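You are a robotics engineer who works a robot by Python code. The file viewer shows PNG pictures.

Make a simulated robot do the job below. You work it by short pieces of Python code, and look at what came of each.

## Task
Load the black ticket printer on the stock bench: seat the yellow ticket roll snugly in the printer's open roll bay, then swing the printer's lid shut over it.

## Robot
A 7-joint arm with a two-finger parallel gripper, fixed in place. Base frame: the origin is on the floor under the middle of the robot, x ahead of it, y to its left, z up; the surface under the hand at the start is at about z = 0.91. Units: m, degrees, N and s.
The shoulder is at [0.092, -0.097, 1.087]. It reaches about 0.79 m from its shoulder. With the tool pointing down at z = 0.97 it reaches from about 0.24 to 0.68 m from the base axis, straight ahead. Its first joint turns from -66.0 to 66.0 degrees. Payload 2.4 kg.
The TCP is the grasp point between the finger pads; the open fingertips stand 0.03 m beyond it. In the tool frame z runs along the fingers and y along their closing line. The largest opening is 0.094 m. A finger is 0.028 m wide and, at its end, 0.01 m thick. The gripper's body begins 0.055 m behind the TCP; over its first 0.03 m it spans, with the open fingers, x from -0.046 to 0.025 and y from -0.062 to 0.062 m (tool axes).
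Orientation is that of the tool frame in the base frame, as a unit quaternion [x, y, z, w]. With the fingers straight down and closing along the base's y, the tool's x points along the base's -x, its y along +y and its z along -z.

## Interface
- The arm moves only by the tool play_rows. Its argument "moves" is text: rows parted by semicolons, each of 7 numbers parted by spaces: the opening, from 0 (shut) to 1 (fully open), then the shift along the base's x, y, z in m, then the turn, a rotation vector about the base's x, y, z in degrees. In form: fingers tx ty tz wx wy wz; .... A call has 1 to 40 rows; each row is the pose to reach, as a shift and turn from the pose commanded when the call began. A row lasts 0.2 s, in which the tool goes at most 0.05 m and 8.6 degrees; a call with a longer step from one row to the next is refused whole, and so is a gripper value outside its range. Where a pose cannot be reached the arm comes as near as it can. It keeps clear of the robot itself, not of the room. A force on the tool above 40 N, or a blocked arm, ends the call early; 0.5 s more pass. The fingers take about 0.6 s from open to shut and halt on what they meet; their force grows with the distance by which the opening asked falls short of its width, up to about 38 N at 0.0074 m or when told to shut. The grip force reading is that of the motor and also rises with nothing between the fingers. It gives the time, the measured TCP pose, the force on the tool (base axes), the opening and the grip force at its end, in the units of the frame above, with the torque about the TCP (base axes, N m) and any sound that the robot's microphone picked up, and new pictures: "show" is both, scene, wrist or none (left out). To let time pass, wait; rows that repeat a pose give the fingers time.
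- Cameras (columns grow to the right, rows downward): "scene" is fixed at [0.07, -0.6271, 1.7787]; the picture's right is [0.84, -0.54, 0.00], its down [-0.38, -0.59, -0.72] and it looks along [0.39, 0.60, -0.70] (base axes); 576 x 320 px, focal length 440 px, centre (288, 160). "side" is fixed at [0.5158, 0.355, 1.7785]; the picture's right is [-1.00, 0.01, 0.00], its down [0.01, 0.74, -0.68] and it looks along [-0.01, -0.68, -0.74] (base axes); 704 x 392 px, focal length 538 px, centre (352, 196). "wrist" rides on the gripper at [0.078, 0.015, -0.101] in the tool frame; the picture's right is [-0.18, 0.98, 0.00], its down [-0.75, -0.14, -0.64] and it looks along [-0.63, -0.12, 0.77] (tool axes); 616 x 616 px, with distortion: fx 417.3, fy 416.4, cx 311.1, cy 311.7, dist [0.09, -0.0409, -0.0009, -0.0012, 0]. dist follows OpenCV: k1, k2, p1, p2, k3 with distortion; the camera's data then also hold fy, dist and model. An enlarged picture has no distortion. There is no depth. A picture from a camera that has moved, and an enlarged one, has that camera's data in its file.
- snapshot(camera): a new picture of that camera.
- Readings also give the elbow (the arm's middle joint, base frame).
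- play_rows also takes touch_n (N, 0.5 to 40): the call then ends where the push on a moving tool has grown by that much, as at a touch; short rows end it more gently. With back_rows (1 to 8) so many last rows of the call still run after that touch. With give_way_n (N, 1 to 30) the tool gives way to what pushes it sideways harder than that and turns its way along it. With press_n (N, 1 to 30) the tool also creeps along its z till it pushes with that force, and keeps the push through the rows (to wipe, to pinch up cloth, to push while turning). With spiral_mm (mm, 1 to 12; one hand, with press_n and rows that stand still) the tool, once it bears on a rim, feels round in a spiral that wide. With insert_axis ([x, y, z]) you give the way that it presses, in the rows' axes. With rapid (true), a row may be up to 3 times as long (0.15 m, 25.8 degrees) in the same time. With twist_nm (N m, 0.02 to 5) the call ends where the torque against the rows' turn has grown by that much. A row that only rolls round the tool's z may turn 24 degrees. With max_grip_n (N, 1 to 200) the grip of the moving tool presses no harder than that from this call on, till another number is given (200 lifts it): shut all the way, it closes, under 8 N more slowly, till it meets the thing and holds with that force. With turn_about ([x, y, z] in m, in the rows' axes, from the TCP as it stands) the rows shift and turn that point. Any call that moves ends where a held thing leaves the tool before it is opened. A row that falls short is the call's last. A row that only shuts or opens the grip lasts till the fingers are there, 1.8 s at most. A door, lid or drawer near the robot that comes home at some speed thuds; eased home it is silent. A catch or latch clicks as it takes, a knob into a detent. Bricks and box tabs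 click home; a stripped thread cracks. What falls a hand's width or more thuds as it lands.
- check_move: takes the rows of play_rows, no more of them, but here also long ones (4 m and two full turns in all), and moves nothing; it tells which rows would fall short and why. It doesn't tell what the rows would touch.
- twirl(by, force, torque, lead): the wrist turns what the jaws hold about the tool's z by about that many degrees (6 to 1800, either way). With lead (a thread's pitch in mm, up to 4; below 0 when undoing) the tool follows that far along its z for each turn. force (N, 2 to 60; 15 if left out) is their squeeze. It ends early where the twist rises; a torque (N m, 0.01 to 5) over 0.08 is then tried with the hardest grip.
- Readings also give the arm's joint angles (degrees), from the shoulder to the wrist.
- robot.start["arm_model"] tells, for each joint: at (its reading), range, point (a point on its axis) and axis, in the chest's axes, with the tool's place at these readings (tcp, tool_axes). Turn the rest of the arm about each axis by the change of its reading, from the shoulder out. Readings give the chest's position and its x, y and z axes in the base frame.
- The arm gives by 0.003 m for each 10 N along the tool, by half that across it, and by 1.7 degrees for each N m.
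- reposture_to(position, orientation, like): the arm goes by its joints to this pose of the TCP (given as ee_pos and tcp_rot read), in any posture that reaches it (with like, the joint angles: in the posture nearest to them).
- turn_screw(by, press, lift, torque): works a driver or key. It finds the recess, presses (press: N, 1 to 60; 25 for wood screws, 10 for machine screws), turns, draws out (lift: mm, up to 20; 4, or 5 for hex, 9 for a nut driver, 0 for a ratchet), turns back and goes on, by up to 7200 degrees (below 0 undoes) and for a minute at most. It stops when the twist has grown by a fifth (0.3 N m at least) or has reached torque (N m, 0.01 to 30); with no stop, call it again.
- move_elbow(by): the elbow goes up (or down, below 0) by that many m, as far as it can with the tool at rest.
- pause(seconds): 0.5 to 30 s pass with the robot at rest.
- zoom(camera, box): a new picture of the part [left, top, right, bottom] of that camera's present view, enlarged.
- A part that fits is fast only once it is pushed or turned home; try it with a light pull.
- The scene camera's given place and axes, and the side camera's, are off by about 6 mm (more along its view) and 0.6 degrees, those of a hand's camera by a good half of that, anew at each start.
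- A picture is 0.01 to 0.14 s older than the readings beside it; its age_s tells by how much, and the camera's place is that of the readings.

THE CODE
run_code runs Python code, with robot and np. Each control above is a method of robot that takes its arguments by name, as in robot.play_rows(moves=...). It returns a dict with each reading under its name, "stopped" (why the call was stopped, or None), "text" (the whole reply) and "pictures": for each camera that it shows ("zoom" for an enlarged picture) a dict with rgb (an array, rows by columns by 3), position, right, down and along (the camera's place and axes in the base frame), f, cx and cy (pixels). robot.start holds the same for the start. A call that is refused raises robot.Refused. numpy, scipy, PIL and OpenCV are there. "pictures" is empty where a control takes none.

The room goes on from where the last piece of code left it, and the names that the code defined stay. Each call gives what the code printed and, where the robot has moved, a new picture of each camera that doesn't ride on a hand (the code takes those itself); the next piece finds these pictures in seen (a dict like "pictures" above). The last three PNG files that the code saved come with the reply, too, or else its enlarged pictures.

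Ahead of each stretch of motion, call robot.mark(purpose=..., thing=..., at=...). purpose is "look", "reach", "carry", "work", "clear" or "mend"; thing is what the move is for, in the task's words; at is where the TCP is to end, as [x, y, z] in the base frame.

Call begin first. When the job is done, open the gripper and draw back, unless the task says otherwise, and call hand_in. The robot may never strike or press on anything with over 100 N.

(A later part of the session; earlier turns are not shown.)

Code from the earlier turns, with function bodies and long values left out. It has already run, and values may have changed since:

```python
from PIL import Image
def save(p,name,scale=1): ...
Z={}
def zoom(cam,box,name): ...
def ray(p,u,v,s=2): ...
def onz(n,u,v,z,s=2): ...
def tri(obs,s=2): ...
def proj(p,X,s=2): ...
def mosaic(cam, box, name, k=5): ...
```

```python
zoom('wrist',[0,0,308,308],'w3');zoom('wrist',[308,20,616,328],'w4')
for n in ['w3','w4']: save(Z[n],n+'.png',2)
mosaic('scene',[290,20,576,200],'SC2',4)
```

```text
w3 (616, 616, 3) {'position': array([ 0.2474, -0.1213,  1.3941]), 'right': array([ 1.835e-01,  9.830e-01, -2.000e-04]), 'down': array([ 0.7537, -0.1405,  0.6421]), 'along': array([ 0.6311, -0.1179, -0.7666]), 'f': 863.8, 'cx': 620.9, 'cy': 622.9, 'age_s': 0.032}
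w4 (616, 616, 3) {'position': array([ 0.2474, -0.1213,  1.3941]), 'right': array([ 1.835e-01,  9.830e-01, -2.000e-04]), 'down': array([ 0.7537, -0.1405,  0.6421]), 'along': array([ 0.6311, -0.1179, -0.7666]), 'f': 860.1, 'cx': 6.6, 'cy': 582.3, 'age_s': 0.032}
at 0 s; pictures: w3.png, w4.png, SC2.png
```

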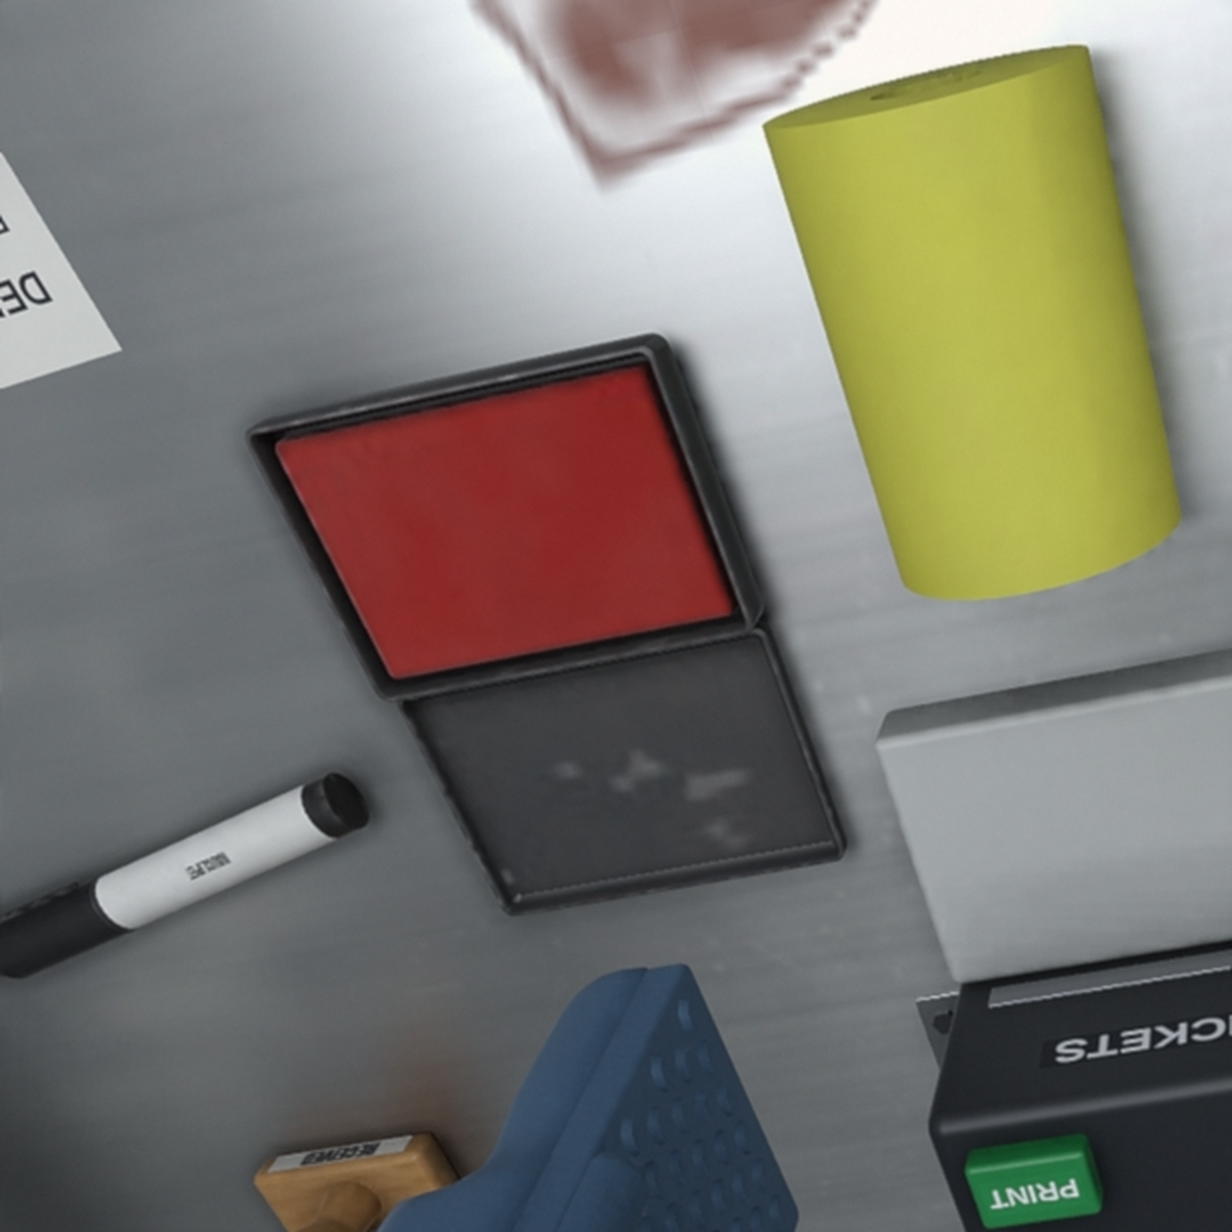

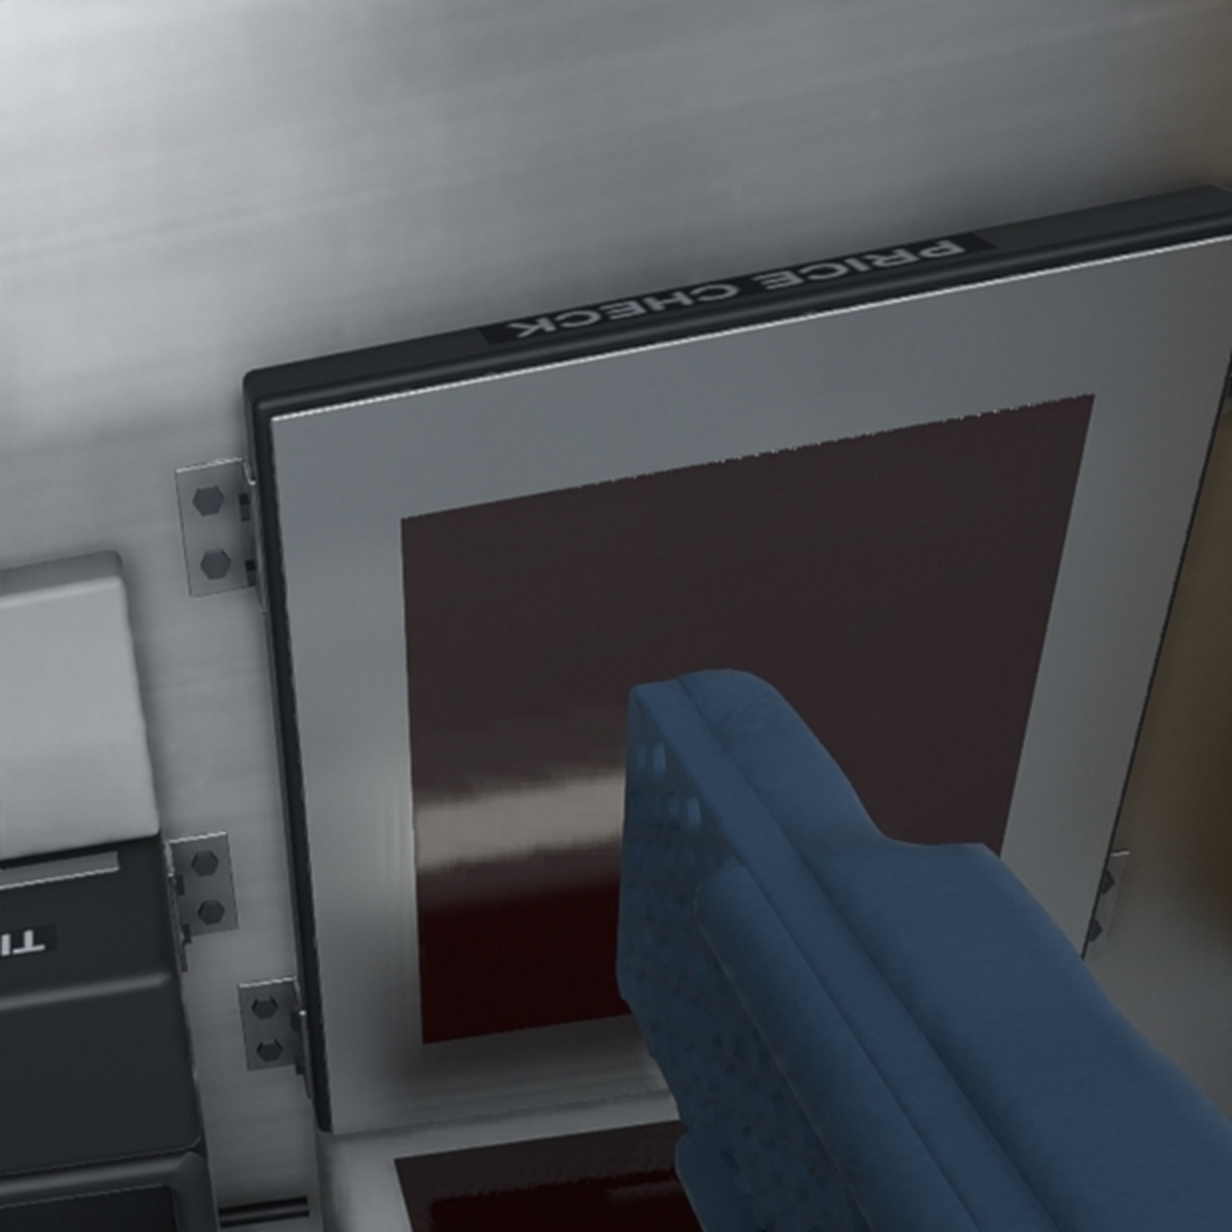

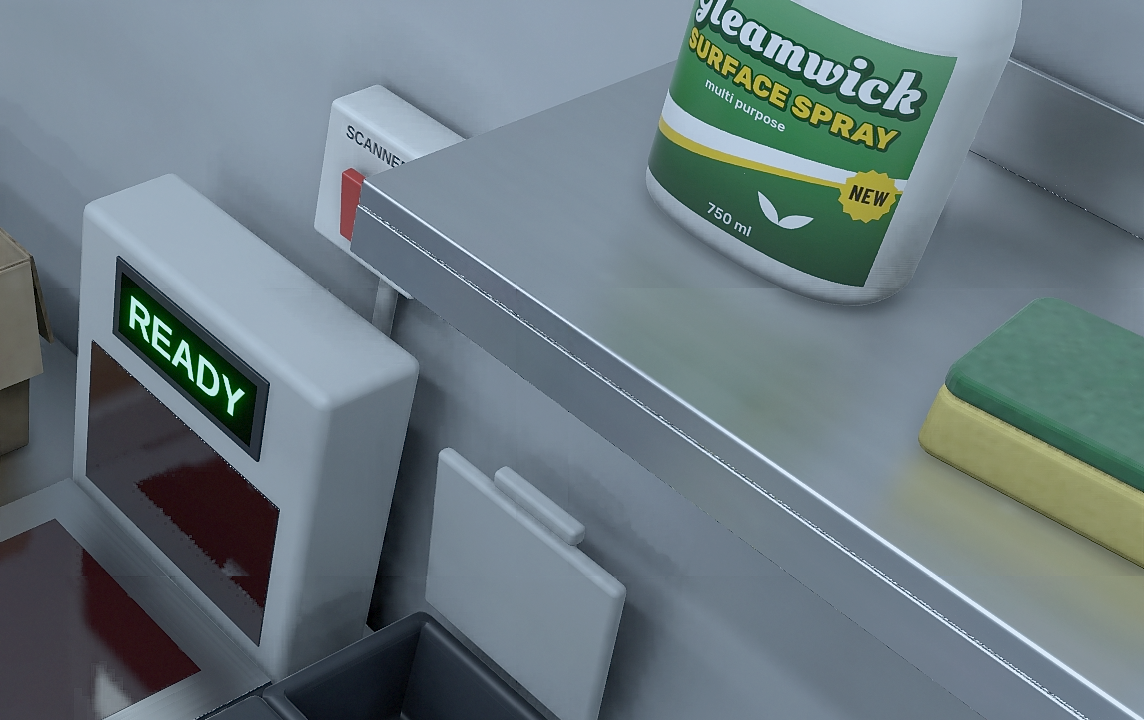

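```python
from scipy.optimize import least_squares
from scipy.spatial.transform import Rotation as Rot
def camof(n): return 'scene' if n.lower().startswith('sc') else 'side' if n.lower().startswith('sd') else 'wrist'
def sof(n): return 1 if n[0].isupper() else 2
T0=np.array(robot.start['ee_pos']);R0=Rot.from_quat(robot.start['tcp_rot']).as_matrix()
TOOL={n:(T0,R0) for n in Z if camof(n)=='wrist'}
CI={'scene':0,'side':1,'wrist':2}
def cam(n,c):
    p=Z[n];k=camof(n);d=c[CI[k]*6:CI[k]*6+6]
    A=np.stack([p['right'],p['down'],p['along']],1)
    U,_,Vt=np.linalg.svd(A);A=U@Vt
    A2=A@Rot.from_rotvec(d[3:]).as_matrix()
    q=dict(p);q['position']=p['position']+A@d[:3];q['right'],q['down'],q['along']=A2.T
    return q
pts={'g1':[('SC',297,526),('SD',913,1023),('w4',402,519)],
'g2':[('SC',577,387),('SD',405,1028),('w4',423,1043)],
'g3':[('SC',129,314),('w4',1094,394)],
'pl':[('SC',275,598),('SD',1001,939),('w4',272,418)],
'b1':[('SC',334,653),('SD',931,916),('w4',176,468)],
'b2':[('SC',397,620),('SD',831,917),('w4',191,597)],
'bo1':[('SD',591,900),('w4',204,863)],'bo2':[('SD',540,900),('w4',211,912)],
'r1':[('SC',527,962),('SD',938,487),('w3',732,613)],
'r2':[('SC',407,1035),('SD',1097,485),('w3',644,365)],
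'pap':[('SD',1115,261),('w3',121,349)],
'print':[('SC',727,595),('SD',591,462),('w1',341,498)],
'vg':[('SC',649,358),('w4',395,1159)],
'slot1':[('SC',543,562),('w1',764,166)],'slot2':[('SC',689,727),('w1',278,245)],
}
names=list(pts)
def tri0(obs,c=np.zeros(18)):
    A=np.zeros((3,3));b=np.zeros(3);R=[]
    for n,u,v in obs:
        o,d=ray(cam(n,c),u,v,sof(n)); M=np.eye(3)-np.outer(d,d);A+=M;b+=M@o;R.append((o,M))
    x=np.linalg.solve(A,b)
    return x,[round(float(np.linalg.norm(M@(x-o))),4) for o,M in R]
def rp(n,c,X,u,v,sig=0.0006):
    q=cam(n,c);return (proj(q,X,sof(n))[0]-[u,v])/(q['f']*sof(n))/sig
def res(x):
    c=x[:18];e=x[18:26];P=x[26:].reshape(-1,3);r=[]
    for i,k in enumerate(names):
        for n,u,v in pts[k]: r+=list(rp(n,c,P[i],u,v))
    tl=lambda v:T0+R0@np.array(v)
    hub=T0+[0,0,0.198];ax=np.array([0.1631,0.9866,0])
    r+=list(rp('sd4',c,hub+e[0]*ax,841,157,.002))+list(rp('sc4',c,hub-e[0]*ax,592,130,.002))
    a,b,h=e[1:4]
    r+=list(rp('SD',c,tl([-a,b,h]),1419,143,.001))+list(rp('SD',c,tl([a,b,h]),1484,143,.001))
    r+=list(rp('SC',c,tl([a,-b,h]),251,151,.001))+list(rp('SC',c,tl([-a,-b,h]),293,132,.001))
    r+=list(rp('w3',c,tl([e[4],-e[5],e[6]]),686,965,.003))+list(rp('w4',c,tl([e[4],e[5],e[6]]),632,688,.003))
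    r+=[(e[4]-0.012)/0.003,(e[5]-0.047)/0.001,(e[6]-0.03)/0.002,e[7]]
    for i,(sp,sr) in enumerate([(0.004,0.4),(0.004,0.4),(0.0022,0.22)]):
        r+=list(c[i*6:i*6+3]/(sp*np.array([1,1,1.6])))+list(np.degrees(c[i*6+3:i*6+6])/sr)
    I={k:P[i] for i,k in enumerate(names)}
    r+=[(I['g1'][2]-I['g2'][2])/0.0003,(I['g1'][2]-I['g3'][2])/0.0003,(I['slot1'][2]-I['slot2'][2])/0.0005,(I['b1'][2]-I['pap'][2]-0.001)/0.001]
    return np.array(r)
x0=np.r_[np.zeros(18),[0.035,0.008,0.062,-0.04,0.012,0.047,0.03,0],np.concatenate([tri0(pts[k])[0] for k in names])]
S=least_squares(res,x0,loss='soft_l1');C=S.x[:18]
np.set_printoptions(precision=4,suppress=True,linewidth=150)
print(S.cost,np.abs(S.fun).max());print(C.reshape(3,6)[:,:3],np.degrees(C.reshape(3,6)[:,3:]));print(S.x[18:26])
for i,k in enumerate(names):print(k,S.x[26+3*i:29+3*i],tri0(pts[k],C)[1])
cov=np.linalg.inv(S.jac.T@S.jac);print(np.sqrt(np.diag(cov))[26:].reshape(-1,3)[11])
for k,o in {'bay front +y':[('sc2',413,323),('sd2',778,507),('w1',835,597)],'front -y':[('sc2',568,481),('sd2',793,160),('w1',332,666)],'back -y':[('sc2',738,378),('sd2',412,163),('w1',452,985)],
 'floor':[('sd2',441,330),('w1',470,748)],'lid+y':[('SC',884,115),('SD',60,495)],'lid-y':[('SC',1098,287),('SD',112,180)],'tab+y':[('SC',955,138),('SD',56,378)],'tab-y':[('SC',1046,213),('SD',78,238)],
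 'shelf':[('SC2',364,180),('sd5',836,154)],'shelf low':[('SC2',350,252),('sd5',837,206)],'tower':[('SC2',326,402),('SD',222,558)],'rollend':[('sc3',358,410),('w2',567,155)],
 'lidlow+y':[('SC',860,300),('w1',945,977)],'lidlow-y':[('SC',1055,473),('w1',412,1037)]}.items(): print(k,*tri0(o,C))
```

```text
14.45448967828395 2.656715171519716
[[-0.0019 -0.0021  0.0008]
 [-0.0011 -0.0029 -0.0013]
 [-0.0023 -0.0038  0.0014]] [[ 0.0817 -0.507  -0.3122]
 [-0.0716  0.2622  0.0604]
 [ 0.1016 -0.0294 -0.048 ]]
[ 0.0241  0.0075  0.0612 -0.0489  0.0128  0.0484  0.0287  0.    ]
g1 [ 0.4168 -0.0539  0.9439] [0.0001, 0.0, 0.0]
g2 [ 0.5855 -0.0541  0.9439] [0.0002, 0.0001, 0.0001]
g3 [0.4171 0.1147 0.9439] [0.0, 0.0]
pl [ 0.3858 -0.0845  0.9435] [0.0004, 0.001, 0.0006]
b1 [ 0.4033 -0.1085  0.9143] [0.0002, 0.0002, 0.0002]
b2 [ 0.4392 -0.1087  0.9147] [0.0001, 0.0002, 0.0002]
bo1 [ 0.5238 -0.1149  0.9165] [0.0, 0.0]
bo2 [ 0.5418 -0.1148  0.9169] [0.0002, 0.0002]
r1 [ 0.3841 -0.2892  0.9248] [0.0009, 0.0013, 0.0004]
r2 [ 0.3225 -0.2882  0.9246] [0.0005, 0.0006, 0.001]
pap [ 0.2966 -0.4198  0.9132] [0.0003, 0.0003]
print [ 0.523  -0.2333  1.0163] [0.0003, 0.0002, 0.0004]
vg [ 0.6208 -0.0667  0.9573] [0.0001, 0.0001]
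slot1 [ 0.5    -0.1403  0.9524] [0.0001, 0.0001]
slot2 [ 0.5002 -0.2475  0.9523] [0.0001, 0.0001]
[0.002  0.0014 0.0043]
bay front +y [ 0.5763 -0.1371  1.0062] [0.0008, 0.0008, 0.0014]
front -y [ 0.5764 -0.2499  1.0052] [0.0005, 0.0005, 0.0008]
back -y [ 0.683  -0.2481  1.0083] [0.0013, 0.0015, 0.0003]
floor [ 0.6838 -0.2487  0.9245] [0.001, 0.001]
lid+y [ 0.6796 -0.1293  1.1387] [0.0004, 0.0004]
lid-y [ 0.6789 -0.2574  1.1392] [0.0002, 0.0002]
tab+y [ 0.6841 -0.1656  1.1495] [0.0008, 0.0008]
tab-y [ 0.6834 -0.2212  1.1502] [0.0004, 0.0004]
shelf [ 0.508  -0.2     1.4089] [0.0007, 0.0007]
shelf low [ 0.507  -0.2004  1.3764] [0.0012, 0.0012]
tower [ 0.6244 -0.085   1.168 ] [0.0005, 0.0005]
rollend [ 0.2779 -0.1987  0.9484] [0.0001, 0.0001]
lidlow+y [ 0.6969 -0.1275  1.0118] [0.0012, 0.0012]
lidlow-y [ 0.6918 -0.2601  1.016 ] [0.0002, 0.0002]
at 0 s; pictures: none, as the robot has not moved
```

```python
import cv2
def ycontour(n):
    im=np.asarray(Z[n]['rgb']).astype(np.uint8);h=cv2.cvtColor(im,cv2.COLOR_RGB2HSV)
    m=((h[...,0]>25)&(h[...,0]<50)&(h[...,1]>90)&(h[...,2]>VT.get(n,75))).astype(np.uint8)
    m=cv2.morphologyEx(m,cv2.MORPH_OPEN,np.ones((3,3),np.uint8))
    cs,_=cv2.findContours(m,cv2.RETR_EXTERNAL,cv2.CHAIN_APPROX_NONE);c=max(cs,key=cv2.contourArea)[:,0]
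    return c[::6]+0.5
VT={'sc3':62,'sd3':70,'w2':60}
from scipy.spatial import ConvexHull
def cylpts(c,yaw,r,L,pitch=0):
    a=np.array([np.cos(yaw)*np.cos(pitch),np.sin(yaw)*np.cos(pitch),np.sin(pitch)]);b=np.array([-np.sin(yaw),np.cos(yaw),0]);e=np.cross(a,b);t=np.linspace(0,2*np.pi,120,endpoint=False)
    ring=r*(np.outer(np.cos(t),b)+np.outer(np.sin(t),e));return np.r_[c+ring+a*L/2,c+ring-a*L/2]
CT={n:ycontour(n) for n in ['sc3','sd3','w2']}
def rr(x):
    r=[]
    for n,c in CT.items():
        uv=proj(cam(n,C),cylpts(x[:3],x[3],x[4],x[5]),1);E=ConvexHull(uv).equations
        r+=list((c@E[:,:2].T+E[:,2]).max(1)+0.5)
    return np.array(r)
F=least_squares(rr,[0.325,-0.199,0.948,0,0.035,0.095],loss='cauchy',x_scale=0.01);print(F.x,np.degrees(F.x[3]),np.median(np.abs(F.fun)))
def onp(n,u,v,ax,val):
    o,d=ray(cam(n,C),u,v,sof(n));return o+d*(val-o[ax])/d[ax]
print('wall',onp('SC',1100,622,2,0.913),onp('w1',200,866,2,0.913),onp('SD',148,110,2,0.913))
print('bracket',onp('sd5',508,362,0,0.74),onp('sd5',458,176,0,0.74))
print('switch',tri0([('SC2',338,103),('sd5',443,648)],C))
totool=lambda X:R0.T@(X-T0)
for u,v in [(632,688),(685,675),(765,682),(885,838),(985,845),(1120,1005),(1230,1135)]:
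    print((u,v),[totool(onp('w4',u,v,0,T0[0]-x)) for x in (0.009,0.013)])
for u,v in [(693,517),(843,515),(692,560),(830,558),(700,448),(860,445)]:
    print('body',(u,v),[totool(onp('sd4',u,v,1,T0[1]+y)) for y in (0.045,0.05,0.055)])
for u,v in [(593,418),(683,383),(596,452),(497,330),(500,350),(596,380),(497,290)]:
    print('bodysc',(u,v),totool(onp('sc4',u,v,0,T0[0]-0.025)),totool(onp('sc4',u,v,2,T0[2]+0.055)))
```

```text
[ 0.3262 -0.1986  0.9487 -0.0015  0.0356  0.0962] -0.08752448000442088 0.555689428524488
wall [ 0.7251 -0.2894  0.913 ] [ 0.7265 -0.3405  0.913 ] [ 0.7246 -0.5163  0.913 ]
bracket [ 0.74   -0.3186  1.1578] [ 0.74   -0.3136  1.3188]
switch (array([0.6947, 0.0114, 1.2831]), [0.0003, 0.0003])
(632, 688) [array([0.009 , 0.0506, 0.036 ]), array([0.013 , 0.0483, 0.0282])]
(685, 675) [array([0.009 , 0.0551, 0.0367]), array([0.013 , 0.0526, 0.0289])]
(765, 682) [array([0.009 , 0.0603, 0.0332]), array([0.013 , 0.0575, 0.0256])]
(885, 838) [array([0.009 , 0.0602, 0.0078]), array([0.013 , 0.0574, 0.0016])]
(985, 845) [array([0.009 , 0.0656, 0.005 ]), array([ 0.013 ,  0.0625, -0.001 ])]
(1120, 1005) [array([ 0.009 ,  0.0654, -0.014 ]), array([ 0.013 ,  0.0623, -0.0189])]
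(1230, 1135) [array([ 0.009 ,  0.0653, -0.0263]), array([ 0.013 ,  0.0622, -0.0304])]
body (693, 517) [array([-0.0265,  0.045 , -0.076 ]), array([-0.0284,  0.05  , -0.0807]), array([-0.0303,  0.055 , -0.0853])]
body (843, 515) [array([ 0.0231,  0.045 , -0.0764]), array([ 0.0207,  0.05  , -0.0811]), array([ 0.0182,  0.055 , -0.0857])]
body (692, 560) [array([-0.0229,  0.045 , -0.0562]), array([-0.0249,  0.05  , -0.0611]), array([-0.0268,  0.055 , -0.0659])]
body (830, 558) [array([ 0.0238,  0.045 , -0.0566]), array([ 0.0214,  0.05  , -0.0615]), array([ 0.0189,  0.055 , -0.0664])]
body (700, 448) [array([-0.0302,  0.045 , -0.1059]), array([-0.0321,  0.05  , -0.1102]), array([-0.0339,  0.055 , -0.1145])]
body (860, 445) [array([ 0.0207,  0.045 , -0.1067]), array([ 0.0183,  0.05  , -0.111 ]), array([ 0.0159,  0.055 , -0.1153])]
bodysc (593, 418) [ 0.025  -0.0492 -0.0793] [ 0.0114 -0.0229 -0.055 ]
bodysc (683, 383) [ 0.025  -0.1227 -0.1473] [-0.0371 -0.0232 -0.055 ]
bodysc (596, 452) [ 0.025  -0.0501 -0.0606] [ 0.022  -0.0443 -0.055 ]
bodysc (497, 330) [ 0.025   0.044  -0.0684] [ 0.0177  0.061  -0.055 ]
bodysc (500, 350) [ 0.025   0.0431 -0.0572] [ 0.0238  0.0458 -0.055 ]
bodysc (596, 380) [ 0.025  -0.0539 -0.1032] [-0.0037  0.0007 -0.055 ]
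bodysc (497, 290) [ 0.025   0.0388 -0.0942] [ 0.0022  0.0915 -0.055 ]
at 0 s; pictures: none, as the robot has not moved
```

```python
RD=Rot.from_quat([0,1,0,0])
def ori(yaw=0,tilt=0): return Rot.from_euler('y',-tilt,degrees=True)*Rot.from_euler('z',yaw,degrees=True)*RD
print(ori(90,10).as_matrix())
CMD={'p':T0.copy(),'R':RD}
def rows(poses):
    return '; '.join(' '.join('%.5f'%v for v in [g,*(np.array(p)-CMD['p']),*(R*CMD['R'].inv()).as_rotvec(degrees=True)]) for g,p,R in poses)
# 2D clearance in x-z
def sdbox(P,c,h,ang=0,r=0.004):
    ca,sa=np.cos(ang),np.sin(ang);Q=P-c;Q=np.stack([Q[:,0]*ca+Q[:,1]*sa,-Q[:,0]*sa+Q[:,1]*ca],1)
    d=np.abs(Q)-(np.array(h)-r);return np.linalg.norm(np.maximum(d,0),axis=1)+np.minimum(d.max(1),0)-r
def outline(w):
    a=w/2;V=np.array([[a,0.03],[a+0.007,0.03],[a+0.0105,0.026],[a+0.0105,0.002],[a+0.015,-0.001],[a+0.015,-0.072],[0.046,-0.072],[0.046,-0.055],[0.046,-0.112],[0.035,-0.112],[0.035,-0.22]])
    P=np.concatenate([np.linspace(V[i],V[i+1],25) for i in range(len(V)-1)]);return np.r_[P,P*[-1,1]]
def hand2d(x,z,t,w):
    t=np.radians(t);O=outline(w);return np.array([x,z])+np.outer(O[:,0],[np.cos(t),np.sin(t)])+np.outer(O[:,1],[np.sin(t),-np.cos(t)])
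def clr(x,z,t,w):
    P=hand2d(x,z,t,w)
    return np.array([sdbox(P,[0.5382,0.96],[0.0382,0.0485]).min(),sdbox(P,[0.6893,0.96],[0.006,0.0485]).min(),sdbox(P,[0.6885,1.076],[0.005,0.066],np.radians(8.5)).min()])
for z in np.arange(1.09,0.975,-0.012):
    for t in [2,3,4,6]:
        xs=np.arange(0.60,0.64,0.0005);c=[clr(x,z,t,0.070).min() for x in xs];i=np.argmax(c);print('z %.3f t%d x %.4f c %.4f |'%(z,t,xs[i],c[i]),end=' ')
    print()
r=robot.check_move(moves=rows([(1,[0.326,-0.1986,0.967],ori()),(1,[0.34,-0.1986,1.05],ori(10)),(1,[0.48,-0.195,1.10],ori(60,3)),(1,[0.61,-0.1935,1.085],ori(90,5)),(1,[0.63,-0.1935,0.975],ori(90,2))]))
print(r['text'])
```

```text
[[-0.     -0.9848  0.1736]
 [-1.      0.     -0.    ]
 [-0.     -0.1736 -0.9848]]
z 1.090 t2 x 0.6000 c 0.0260 | z 1.090 t3 x 0.6000 c 0.0267 | z 1.090 t4 x 0.6000 c 0.0275 | z 1.090 t6 x 0.6000 c 0.0289 | 
z 1.078 t2 x 0.6000 c 0.0264 | z 1.078 t3 x 0.6000 c 0.0273 | z 1.078 t4 x 0.6000 c 0.0283 | z 1.078 t6 x 0.6000 c 0.0301 | 
z 1.066 t2 x 0.6000 c 0.0261 | z 1.066 t3 x 0.6000 c 0.0253 | z 1.066 t4 x 0.6000 c 0.0246 | z 1.066 t6 x 0.6000 c 0.0233 | 
z 1.054 t2 x 0.6140 c 0.0141 | z 1.054 t3 x 0.6155 c 0.0136 | z 1.054 t4 x 0.6170 c 0.0133 | z 1.054 t6 x 0.6195 c 0.0134 | 
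z 1.042 t2 x 0.6230 c 0.0070 | z 1.042 t3 x 0.6235 c 0.0074 | z 1.042 t4 x 0.6245 c 0.0078 | z 1.042 t6 x 0.6260 c 0.0087 | 
z 1.030 t2 x 0.6265 c 0.0053 | z 1.030 t3 x 0.6270 c 0.0060 | z 1.030 t4 x 0.6270 c 0.0068 | z 1.030 t6 x 0.6280 c 0.0082 | 
z 1.018 t2 x 0.6270 c 0.0055 | z 1.018 t3 x 0.6280 c 0.0067 | z 1.018 t4 x 0.6285 c 0.0074 | z 1.018 t6 x 0.6280 c 0.0069 | 
z 1.006 t2 x 0.6305 c 0.0041 | z 1.006 t3 x 0.6310 c 0.0042 | z 1.006 t4 x 0.6310 c 0.0047 | z 1.006 t6 x 0.6310 c 0.0043 | 
z 0.994 t2 x 0.6300 c 0.0032 | z 0.994 t3 x 0.6300 c 0.0030 | z 0.994 t4 x 0.6305 c 0.0030 | z 0.994 t6 x 0.6305 c 0.0027 | 
z 0.982 t2 x 0.6305 c 0.0029 | z 0.982 t3 x 0.6305 c 0.0029 | z 0.982 t4 x 0.6310 c 0.0025 | z 0.982 t6 x 0.6315 c 0.0022 | 
every row is in reach
at 0 s; pictures: scene, side
```

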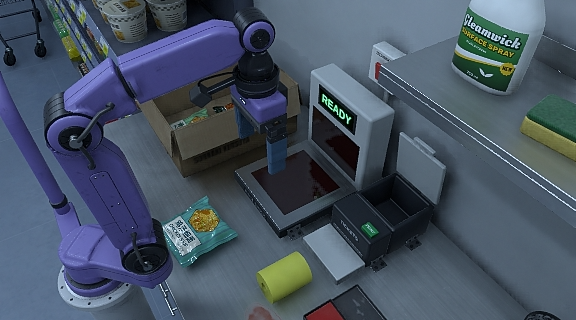

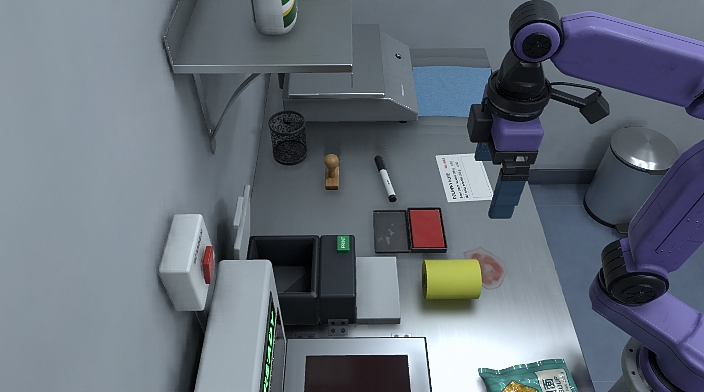

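```python
from scipy.interpolate import PchipInterpolator
ST={'g':1.0,'yaw':0.0,'tilt':0.0}
def path(way,step=0.035,astep=7.0,ease=True):
    # way: list of (g,x,y,z,yaw,tilt); smooth curve from the present command
    W=np.array([[ST['g'],*CMD['p'],ST['yaw'],ST['tilt']]]+[list(w) for w in way],float)
    cost=lambda D:np.maximum(np.maximum(np.linalg.norm(D[:,1:4],axis=1)/step,np.linalg.norm(D[:,4:],axis=1)/astep),1e-6)
    s=np.r_[0,np.cumsum(cost(np.diff(W,axis=0)))];f=PchipInterpolator(s,W)
    ss=np.linspace(0,s[-1],800);L=np.r_[0,np.cumsum(cost(np.diff(f(ss),axis=0)))]
    n=1
    while True:
        i=np.arange(n);v=np.minimum(1,np.minimum((i+1)/3,(n-i)/3)) if ease else np.ones(n)
        if v.sum()>=L[-1]:break
        n+=1
    return f(np.interp(np.cumsum(v)/v.sum()*L[-1],L,ss))
def poses(Q): return [(float(np.clip(q[0],0,1)),q[1:4],ori(q[4],q[5])) for q in Q]
def play(Q,**kw):
    global last
    Q=np.array(Q,float);kw.setdefault('show','none')
    last=r=robot.play_rows(moves=rows(poses(Q)),**kw);print(r['text'])
    q=Q[-1];ST['g']=q[0]
    if r['stopped'] is None:
        CMD['p']=q[1:4].copy();CMD['R']=ori(q[4],q[5]);ST['yaw'],ST['tilt']=q[4],q[5]
    else:
        CMD['p']=np.array(r['ee_pos']);CMD['R']=Rot.from_quat(r['tcp_rot'])
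        e=(CMD['R']*RD.inv()).as_euler('zxy',degrees=True);ST['yaw'],ST['tilt']=e[0],-e[2];print('STOPPED',r['stopped'],e)
    return r
robot.mark(purpose='reach',thing='yellow ticket roll',at=[0.326,-0.1986,0.965])
Q=path([(1,0.3255,-0.192,1.10,0,0),(1,0.326,-0.1986,1.03,0,0),(1,0.326,-0.1986,0.965,0,0)],step=0.038)
r=play(Q)
def wsnap(n):
    Z[n]=robot.zoom(camera='wrist',box=[0,0,616,616])['pictures']['zoom'];save(Z[n],n+'.png',2);TOOL[n]=(np.array(last['ee_pos']),Rot.from_quat(last['tcp_rot']).as_matrix())
def zz(cam_,box,n,gam=0.8):
    Z[n]=p=robot.zoom(camera=cam_,box=box)['pictures']['zoom'];TOOL[n]=(np.array(last['ee_pos']),Rot.from_quat(last['tcp_rot']).as_matrix())
    save({'rgb':255*(np.asarray(p['rgb'])/255.)**gam},n+'.png',2)
wsnap('w5');zz('scene',[230,215,350,320],'sc5');zz('side',[390,220,520,330],'sd6')
```

```text
clock: 2.8
ee_pos: [0.3248, -0.1978, 0.9665]
tcp_rot: [0.0, 1.0, 0.0, 0.0]
force: [-0.4, 0.2, 0.0]
torque: [-0.01, 0.03, 0.0]
gripper_width: 0.0943
grasp_force: 0.1
joint angles: [54.1, -34.2, 17.5, 134.5, 0.0, 28.0, -19.9]
elbow: [0.1828, -0.1461, 1.3908]
joints allow a turn about the tool's z of: [210.0, -150.0]
chest position: [-0.0001, -0.0007, 1.1207]
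chest axes: [[1.0, 0.0, 0.0], [0.0, 1.0, 0.0], [0.0, 0.0, 1.0]]
at 3 s; pictures: scene, side, w5.png, sc5.png, sd6.png
```

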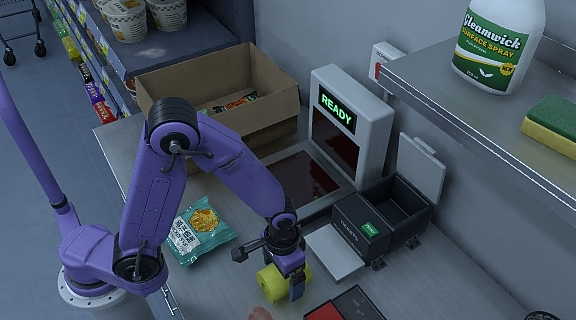

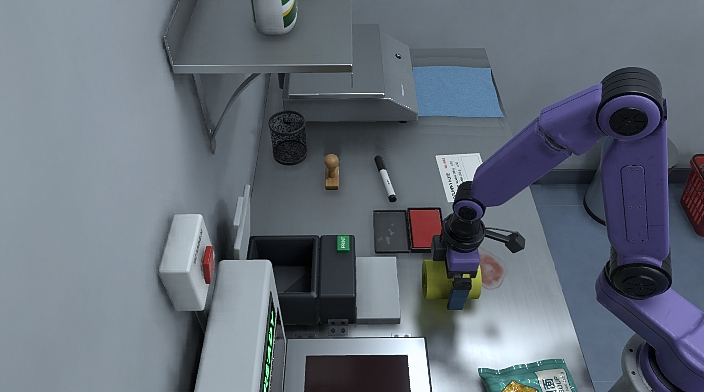

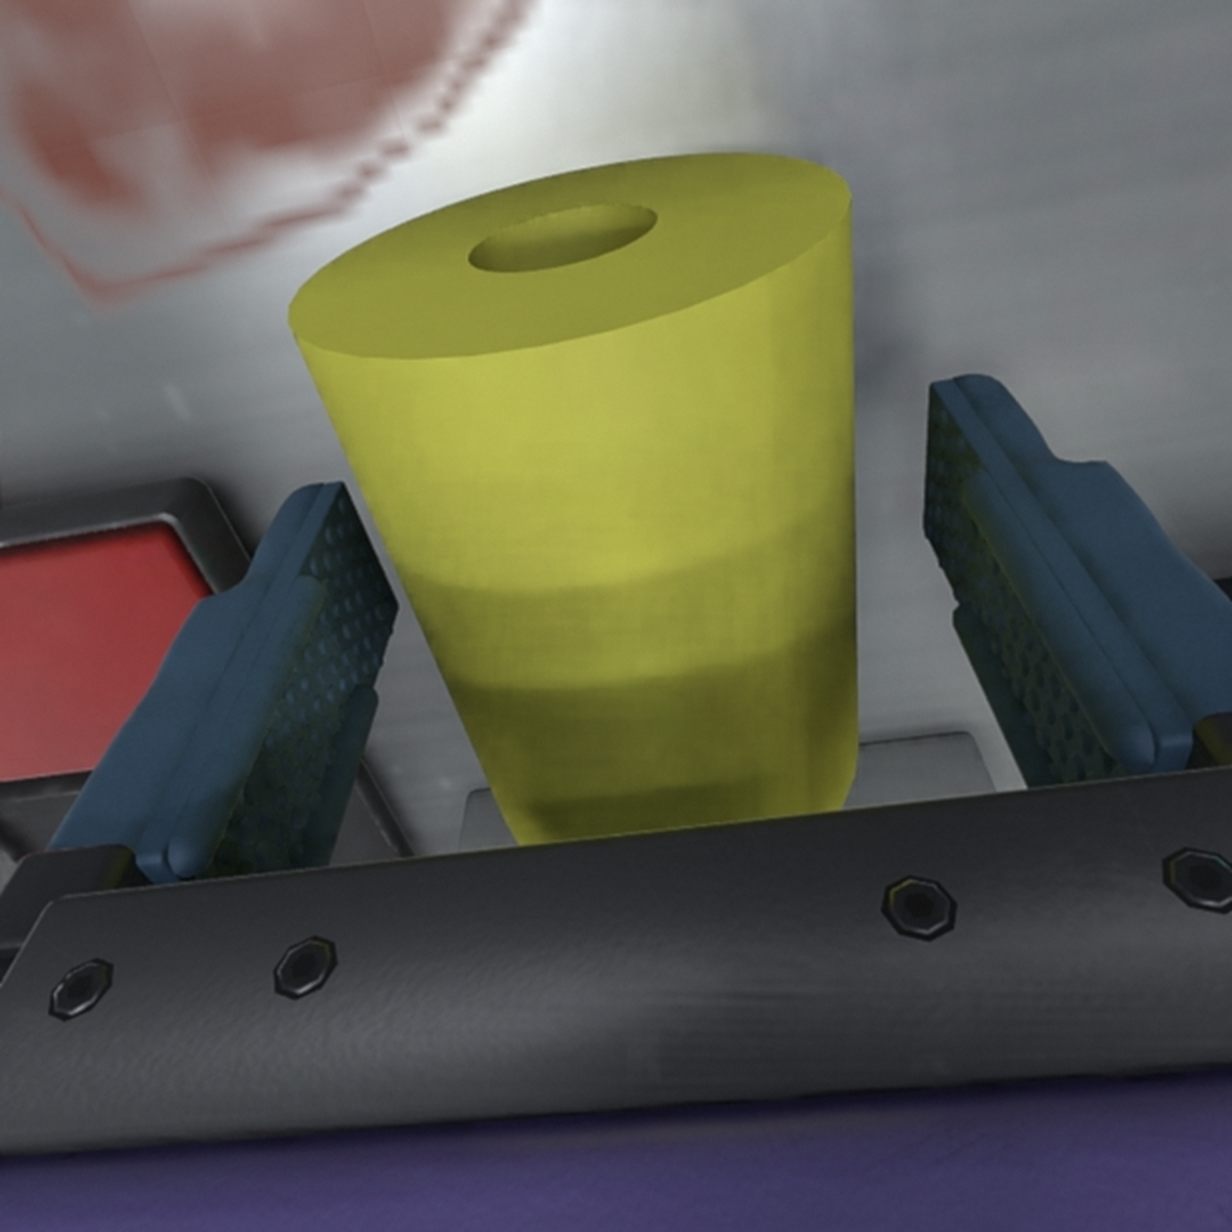

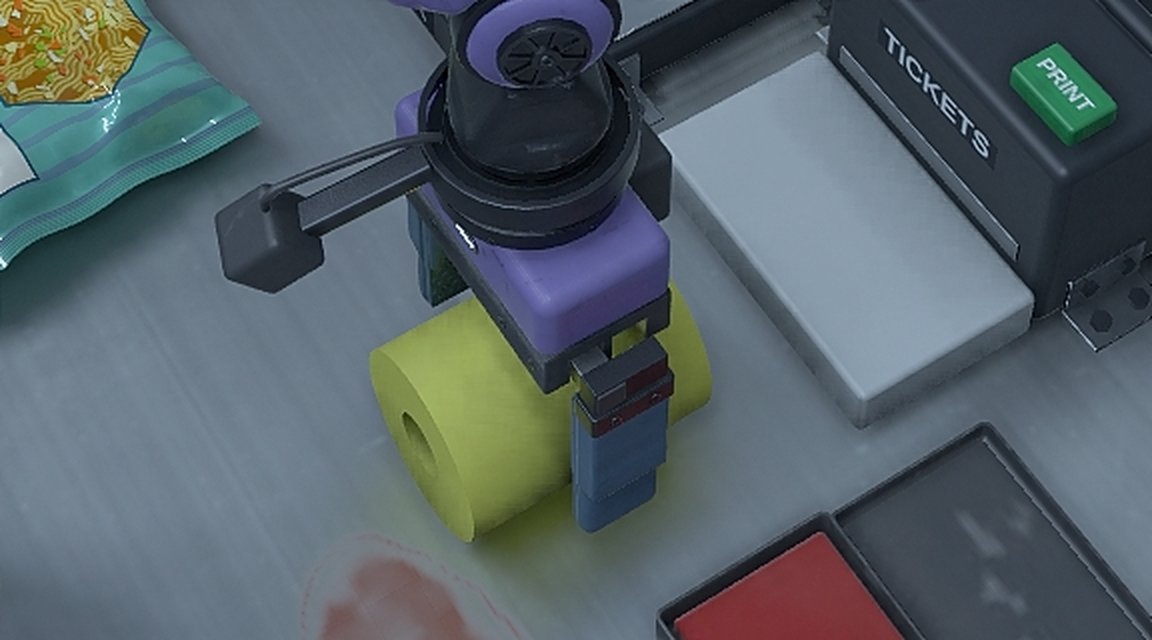

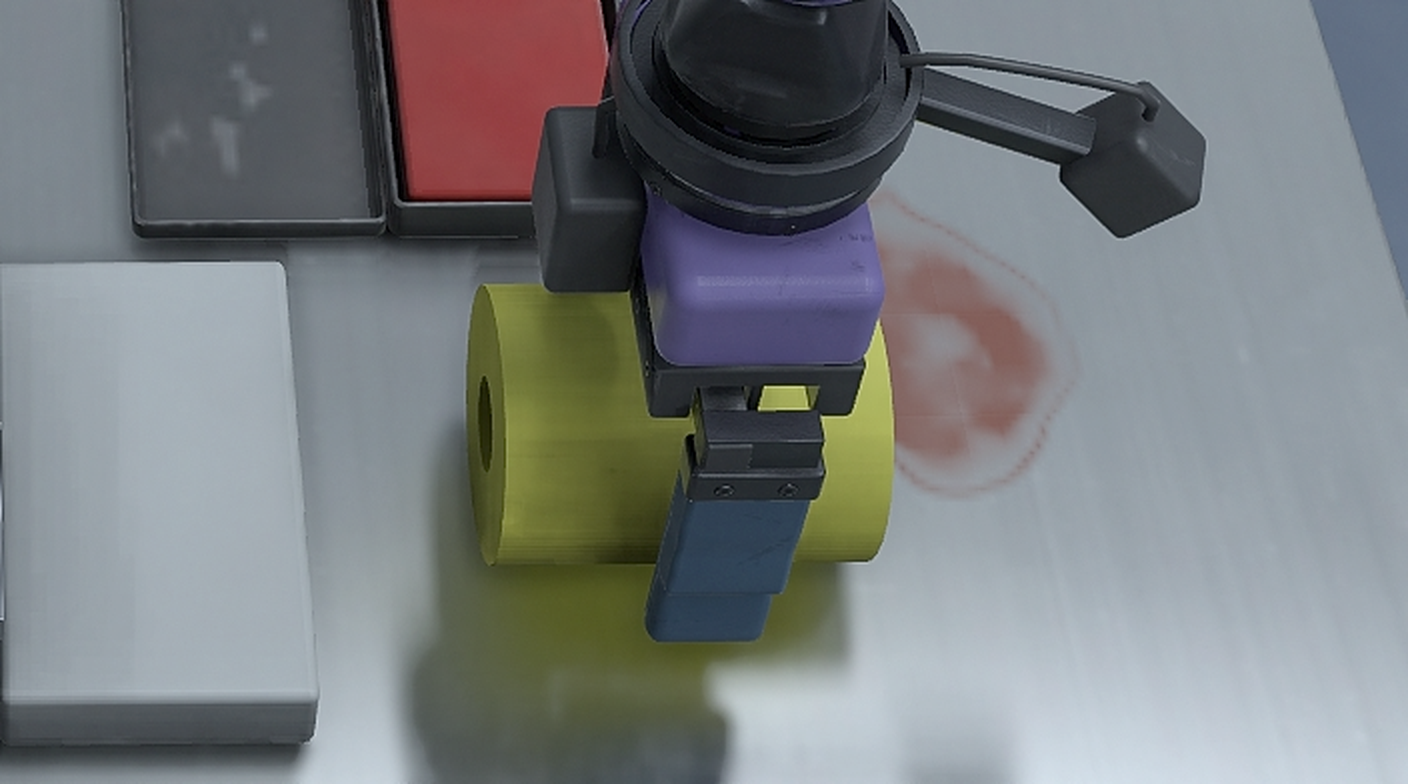

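```python
for n in ['SC','SD','sd4','sc4']: TOOL[n]=(T0,R0)
screws=[('SD',-1,1,1419,143,.0943),('SD',1,1,1484,143,.0943),('SC',1,-1,251,151,.0943),('SC',-1,-1,293,132,.0943),
('sd6',-1,1,725,490,.0943),('sd6',1,1,788,490,.0943),('sc5',1,-1,616,420,.0943),('sc5',-1,-1,655,398,.0943)]
pts['rollend']=[('sc3',358,410),('w2',567,155),('w5',563,237)]
pts['r2']=[('SC',407,1035),('SD',1097,485),('w3',644,365)]
def bundle():
    global C,S,names
    names=list(pts)
    def res(x):
        c=x[:18];e=x[18:26];P=x[26:].reshape(-1,3);r=[]
        for i,k in enumerate(names):
            for n,u,v in pts[k]: r+=list(rp(n,c,P[i],u,v,0.0006 if (camof(n)!='wrist' or n in('w1','w2','w3','w4')) else 0.003))
        tl=lambda v,n='SC':TOOL[n][0]+TOOL[n][1]@np.array(v)
        hub=T0+[0,0,0.198];ax=np.array([0.1631,0.9866,0])
        r+=list(rp('sd4',c,hub+e[0]*ax,841,157,.003))+list(rp('sc4',c,hub-e[0]*ax,592,130,.003))
        a,b,h=e[1:4]
        for n,sx,sy,u,v,w in screws: r+=list(rp(n,c,tl([sx*a,sy*(b+(w-.0943)/2),h],n),u,v,.0008))
        r+=list(rp('w3',c,tl([e[4],-e[5],e[6]]),686,965,.003))+list(rp('w4',c,tl([e[4],e[5],e[6]]),632,688,.003))
        r+=[(e[4]-0.012)/0.003,(e[5]-0.047)/0.001,(e[6]-0.03)/0.002,e[7]]
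        for i,(sp,sr) in enumerate([(0.004,0.4),(0.004,0.4),(0.0022,0.22)]):
            r+=list(c[i*6:i*6+3]/(sp*np.array([1,1,1.6])))+list(np.degrees(c[i*6+3:i*6+6])/sr)
        I={k:P[i] for i,k in enumerate(names)}
        r+=[(I['g1'][2]-I['g2'][2])/0.0003,(I['g1'][2]-I['g3'][2])/0.0003,(I['slot1'][2]-I['slot2'][2])/0.0005,(I['b1'][2]-I['pap'][2]-0.001)/0.001]
        return np.array(r)
    x0=np.r_[C,[0.025,0.008,0.062,-0.048,0.012,0.047,0.03,0],np.concatenate([tri0(pts[k],C)[0] for k in names])]
    S=least_squares(res,x0,loss='soft_l1');C=S.x[:18]
    print(S.cost,np.abs(S.fun).max());print(C.reshape(3,6)[:,:3],np.degrees(C.reshape(3,6)[:,3:]));print(S.x[18:26])
    for i,k in enumerate(names):
        if k in('pap','print','rollend','slot1','slot2'):print(k,S.x[26+3*i:29+3*i],tri0(pts[k],C)[1])
    for k,o in FE.items(): print(k,*tri0(o,C))
FE={'bay front +y':[('sc2',413,323),('sd2',778,507),('w1',835,597)],'front -y':[('sc2',568,481),('sd2',793,160),('w1',332,666)],'back -y':[('sc2',738,378),('sd2',412,163),('w1',452,985)],
 'floor':[('sd2',441,330),('w1',470,748)],'lid+y':[('SC',884,115),('SD',60,495)],'lid-y':[('SC',1098,287),('SD',112,180)],'tab+y':[('SC',955,138),('SD',56,378)],'tab-y':[('SC',1046,213),('SD',78,238)]}
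bundle()
F=least_squares(rr,F.x,loss='cauchy',x_scale=0.01);print(F.x)
```

```text
18.92582305832439 2.8535850956972304
[[-0.0006  0.0007 -0.0011]
 [-0.0008 -0.0002 -0.002 ]
 [-0.0026 -0.0029  0.0024]] [[ 0.1628 -0.5445 -0.273 ]
 [ 0.0272  0.2166  0.1236]
 [ 0.2913 -0.0379  0.008 ]]
[ 0.027   0.0075  0.0627 -0.0478  0.0128  0.0477  0.0275  0.    ]
pap [ 0.2963 -0.4212  0.9103] [0.0002, 0.0002]
print [ 0.5238 -0.234   1.0139] [0.0004, 0.0004, 0.0005]
slot1 [ 0.5008 -0.1405  0.9495] [0.0001, 0.0001]
slot2 [ 0.5009 -0.2482  0.9494] [0.0001, 0.0001]
rollend [ 0.2779 -0.199   0.9453] [0.0001, 0.0004, 0.0004]
bay front +y [ 0.5771 -0.1375  1.0037] [0.0007, 0.0009, 0.0014]
front -y [ 0.5772 -0.2507  1.0026] [0.0004, 0.0005, 0.0007]
back -y [ 0.6841 -0.249   1.0057] [0.0014, 0.0015, 0.0002]
floor [ 0.6848 -0.2496  0.9215] [0.0013, 0.0013]
lid+y [ 0.6807 -0.1298  1.1364] [0.0007, 0.0007]
lid-y [ 0.68   -0.2584  1.137 ] [0.0004, 0.0004]
tab+y [ 0.6853 -0.1663  1.1473] [0.0011, 0.0011]
tab-y [ 0.6845 -0.2221  1.148 ] [0.0001, 0.0001]
[ 0.3264 -0.199   0.9458 -0.0022  0.0357  0.0968]
at 3 s; pictures: none, as the robot has not moved
```

```python
robot.mark(purpose='reach',thing='yellow ticket roll',at=[0.3268,-0.1992,0.963])
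r=play([(0.9,0.3268,-0.1992,0.963,0,0),(0,0.3268,-0.1992,0.963,0,0)],max_grip_n=28)
if 0.064<r['gripper_width']<0.074:
    robot.mark(purpose='carry',thing='yellow ticket roll',at=[0.617,-0.194,1.072])
    Q=path([(0,0.330,-0.199,1.005,3,0),(0,0.375,-0.198,1.065,30,1),(0,0.45,-0.196,1.09,60,3),(0,0.56,-0.194,1.088,87,5),(0,0.60,-0.194,1.082,90,5),(0,0.617,-0.194,1.072,90,5)],step=0.032,astep=7.5)
    print(len(Q),robot.check_move(moves=rows(poses(Q)))['text'])
    r=play(Q)
    wsnap('w6');zz('scene',[320,110,470,260],'sc6');zz('side',[205,150,375,335],'sd7')
```

```text
clock: 4.5
ee_pos: [0.3274, -0.1984, 0.9652]
tcp_rot: [0.0, 1.0, 0.0, 0.0]
force: [0.4, -0.2, 0.8]
torque: [-0.02, -0.01, 0.02]
gripper_width: 0.0713
grasp_force: 21.9
joint angles: [54.1, -34.1, 18.1, 134.1, 0.0, 27.7, -20.0]
elbow: [0.1868, -0.15, 1.3877]
joints allow a turn about the tool's z of: [210.0, -150.0]
chest position: [-0.0001, -0.0007, 1.1207]
chest axes: [[1.0, 0.0, 0.0], [0.0, 1.0, 0.0], [0.0, 0.0, 1.0]]
17 every row is in reach
clock: 8.3
ee_pos: [0.6168, -0.1945, 1.075]
tcp_rot: [0.708, -0.704, 0.03, -0.029]
force: [0.1, -0.4, -3.3]
torque: [0.03, 0.0, -0.01]
gripper_width: 0.0713
grasp_force: 22.5
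joint angles: [37.7, -24.9, 48.7, 51.2, 1.0, 75.2, -103.3]
elbow: [0.3372, -0.1334, 1.2915]
joints allow a turn about the tool's z of: [280.0, -70.0]
chest position: [-0.0001, -0.0007, 1.1207]
chest axes: [[1.0, 0.0, 0.0], [0.0, 1.0, 0.0], [0.0, 0.0, 1.0]]
at 8 s; pictures: scene, side, w6.png, sc6.png, sd7.png
```

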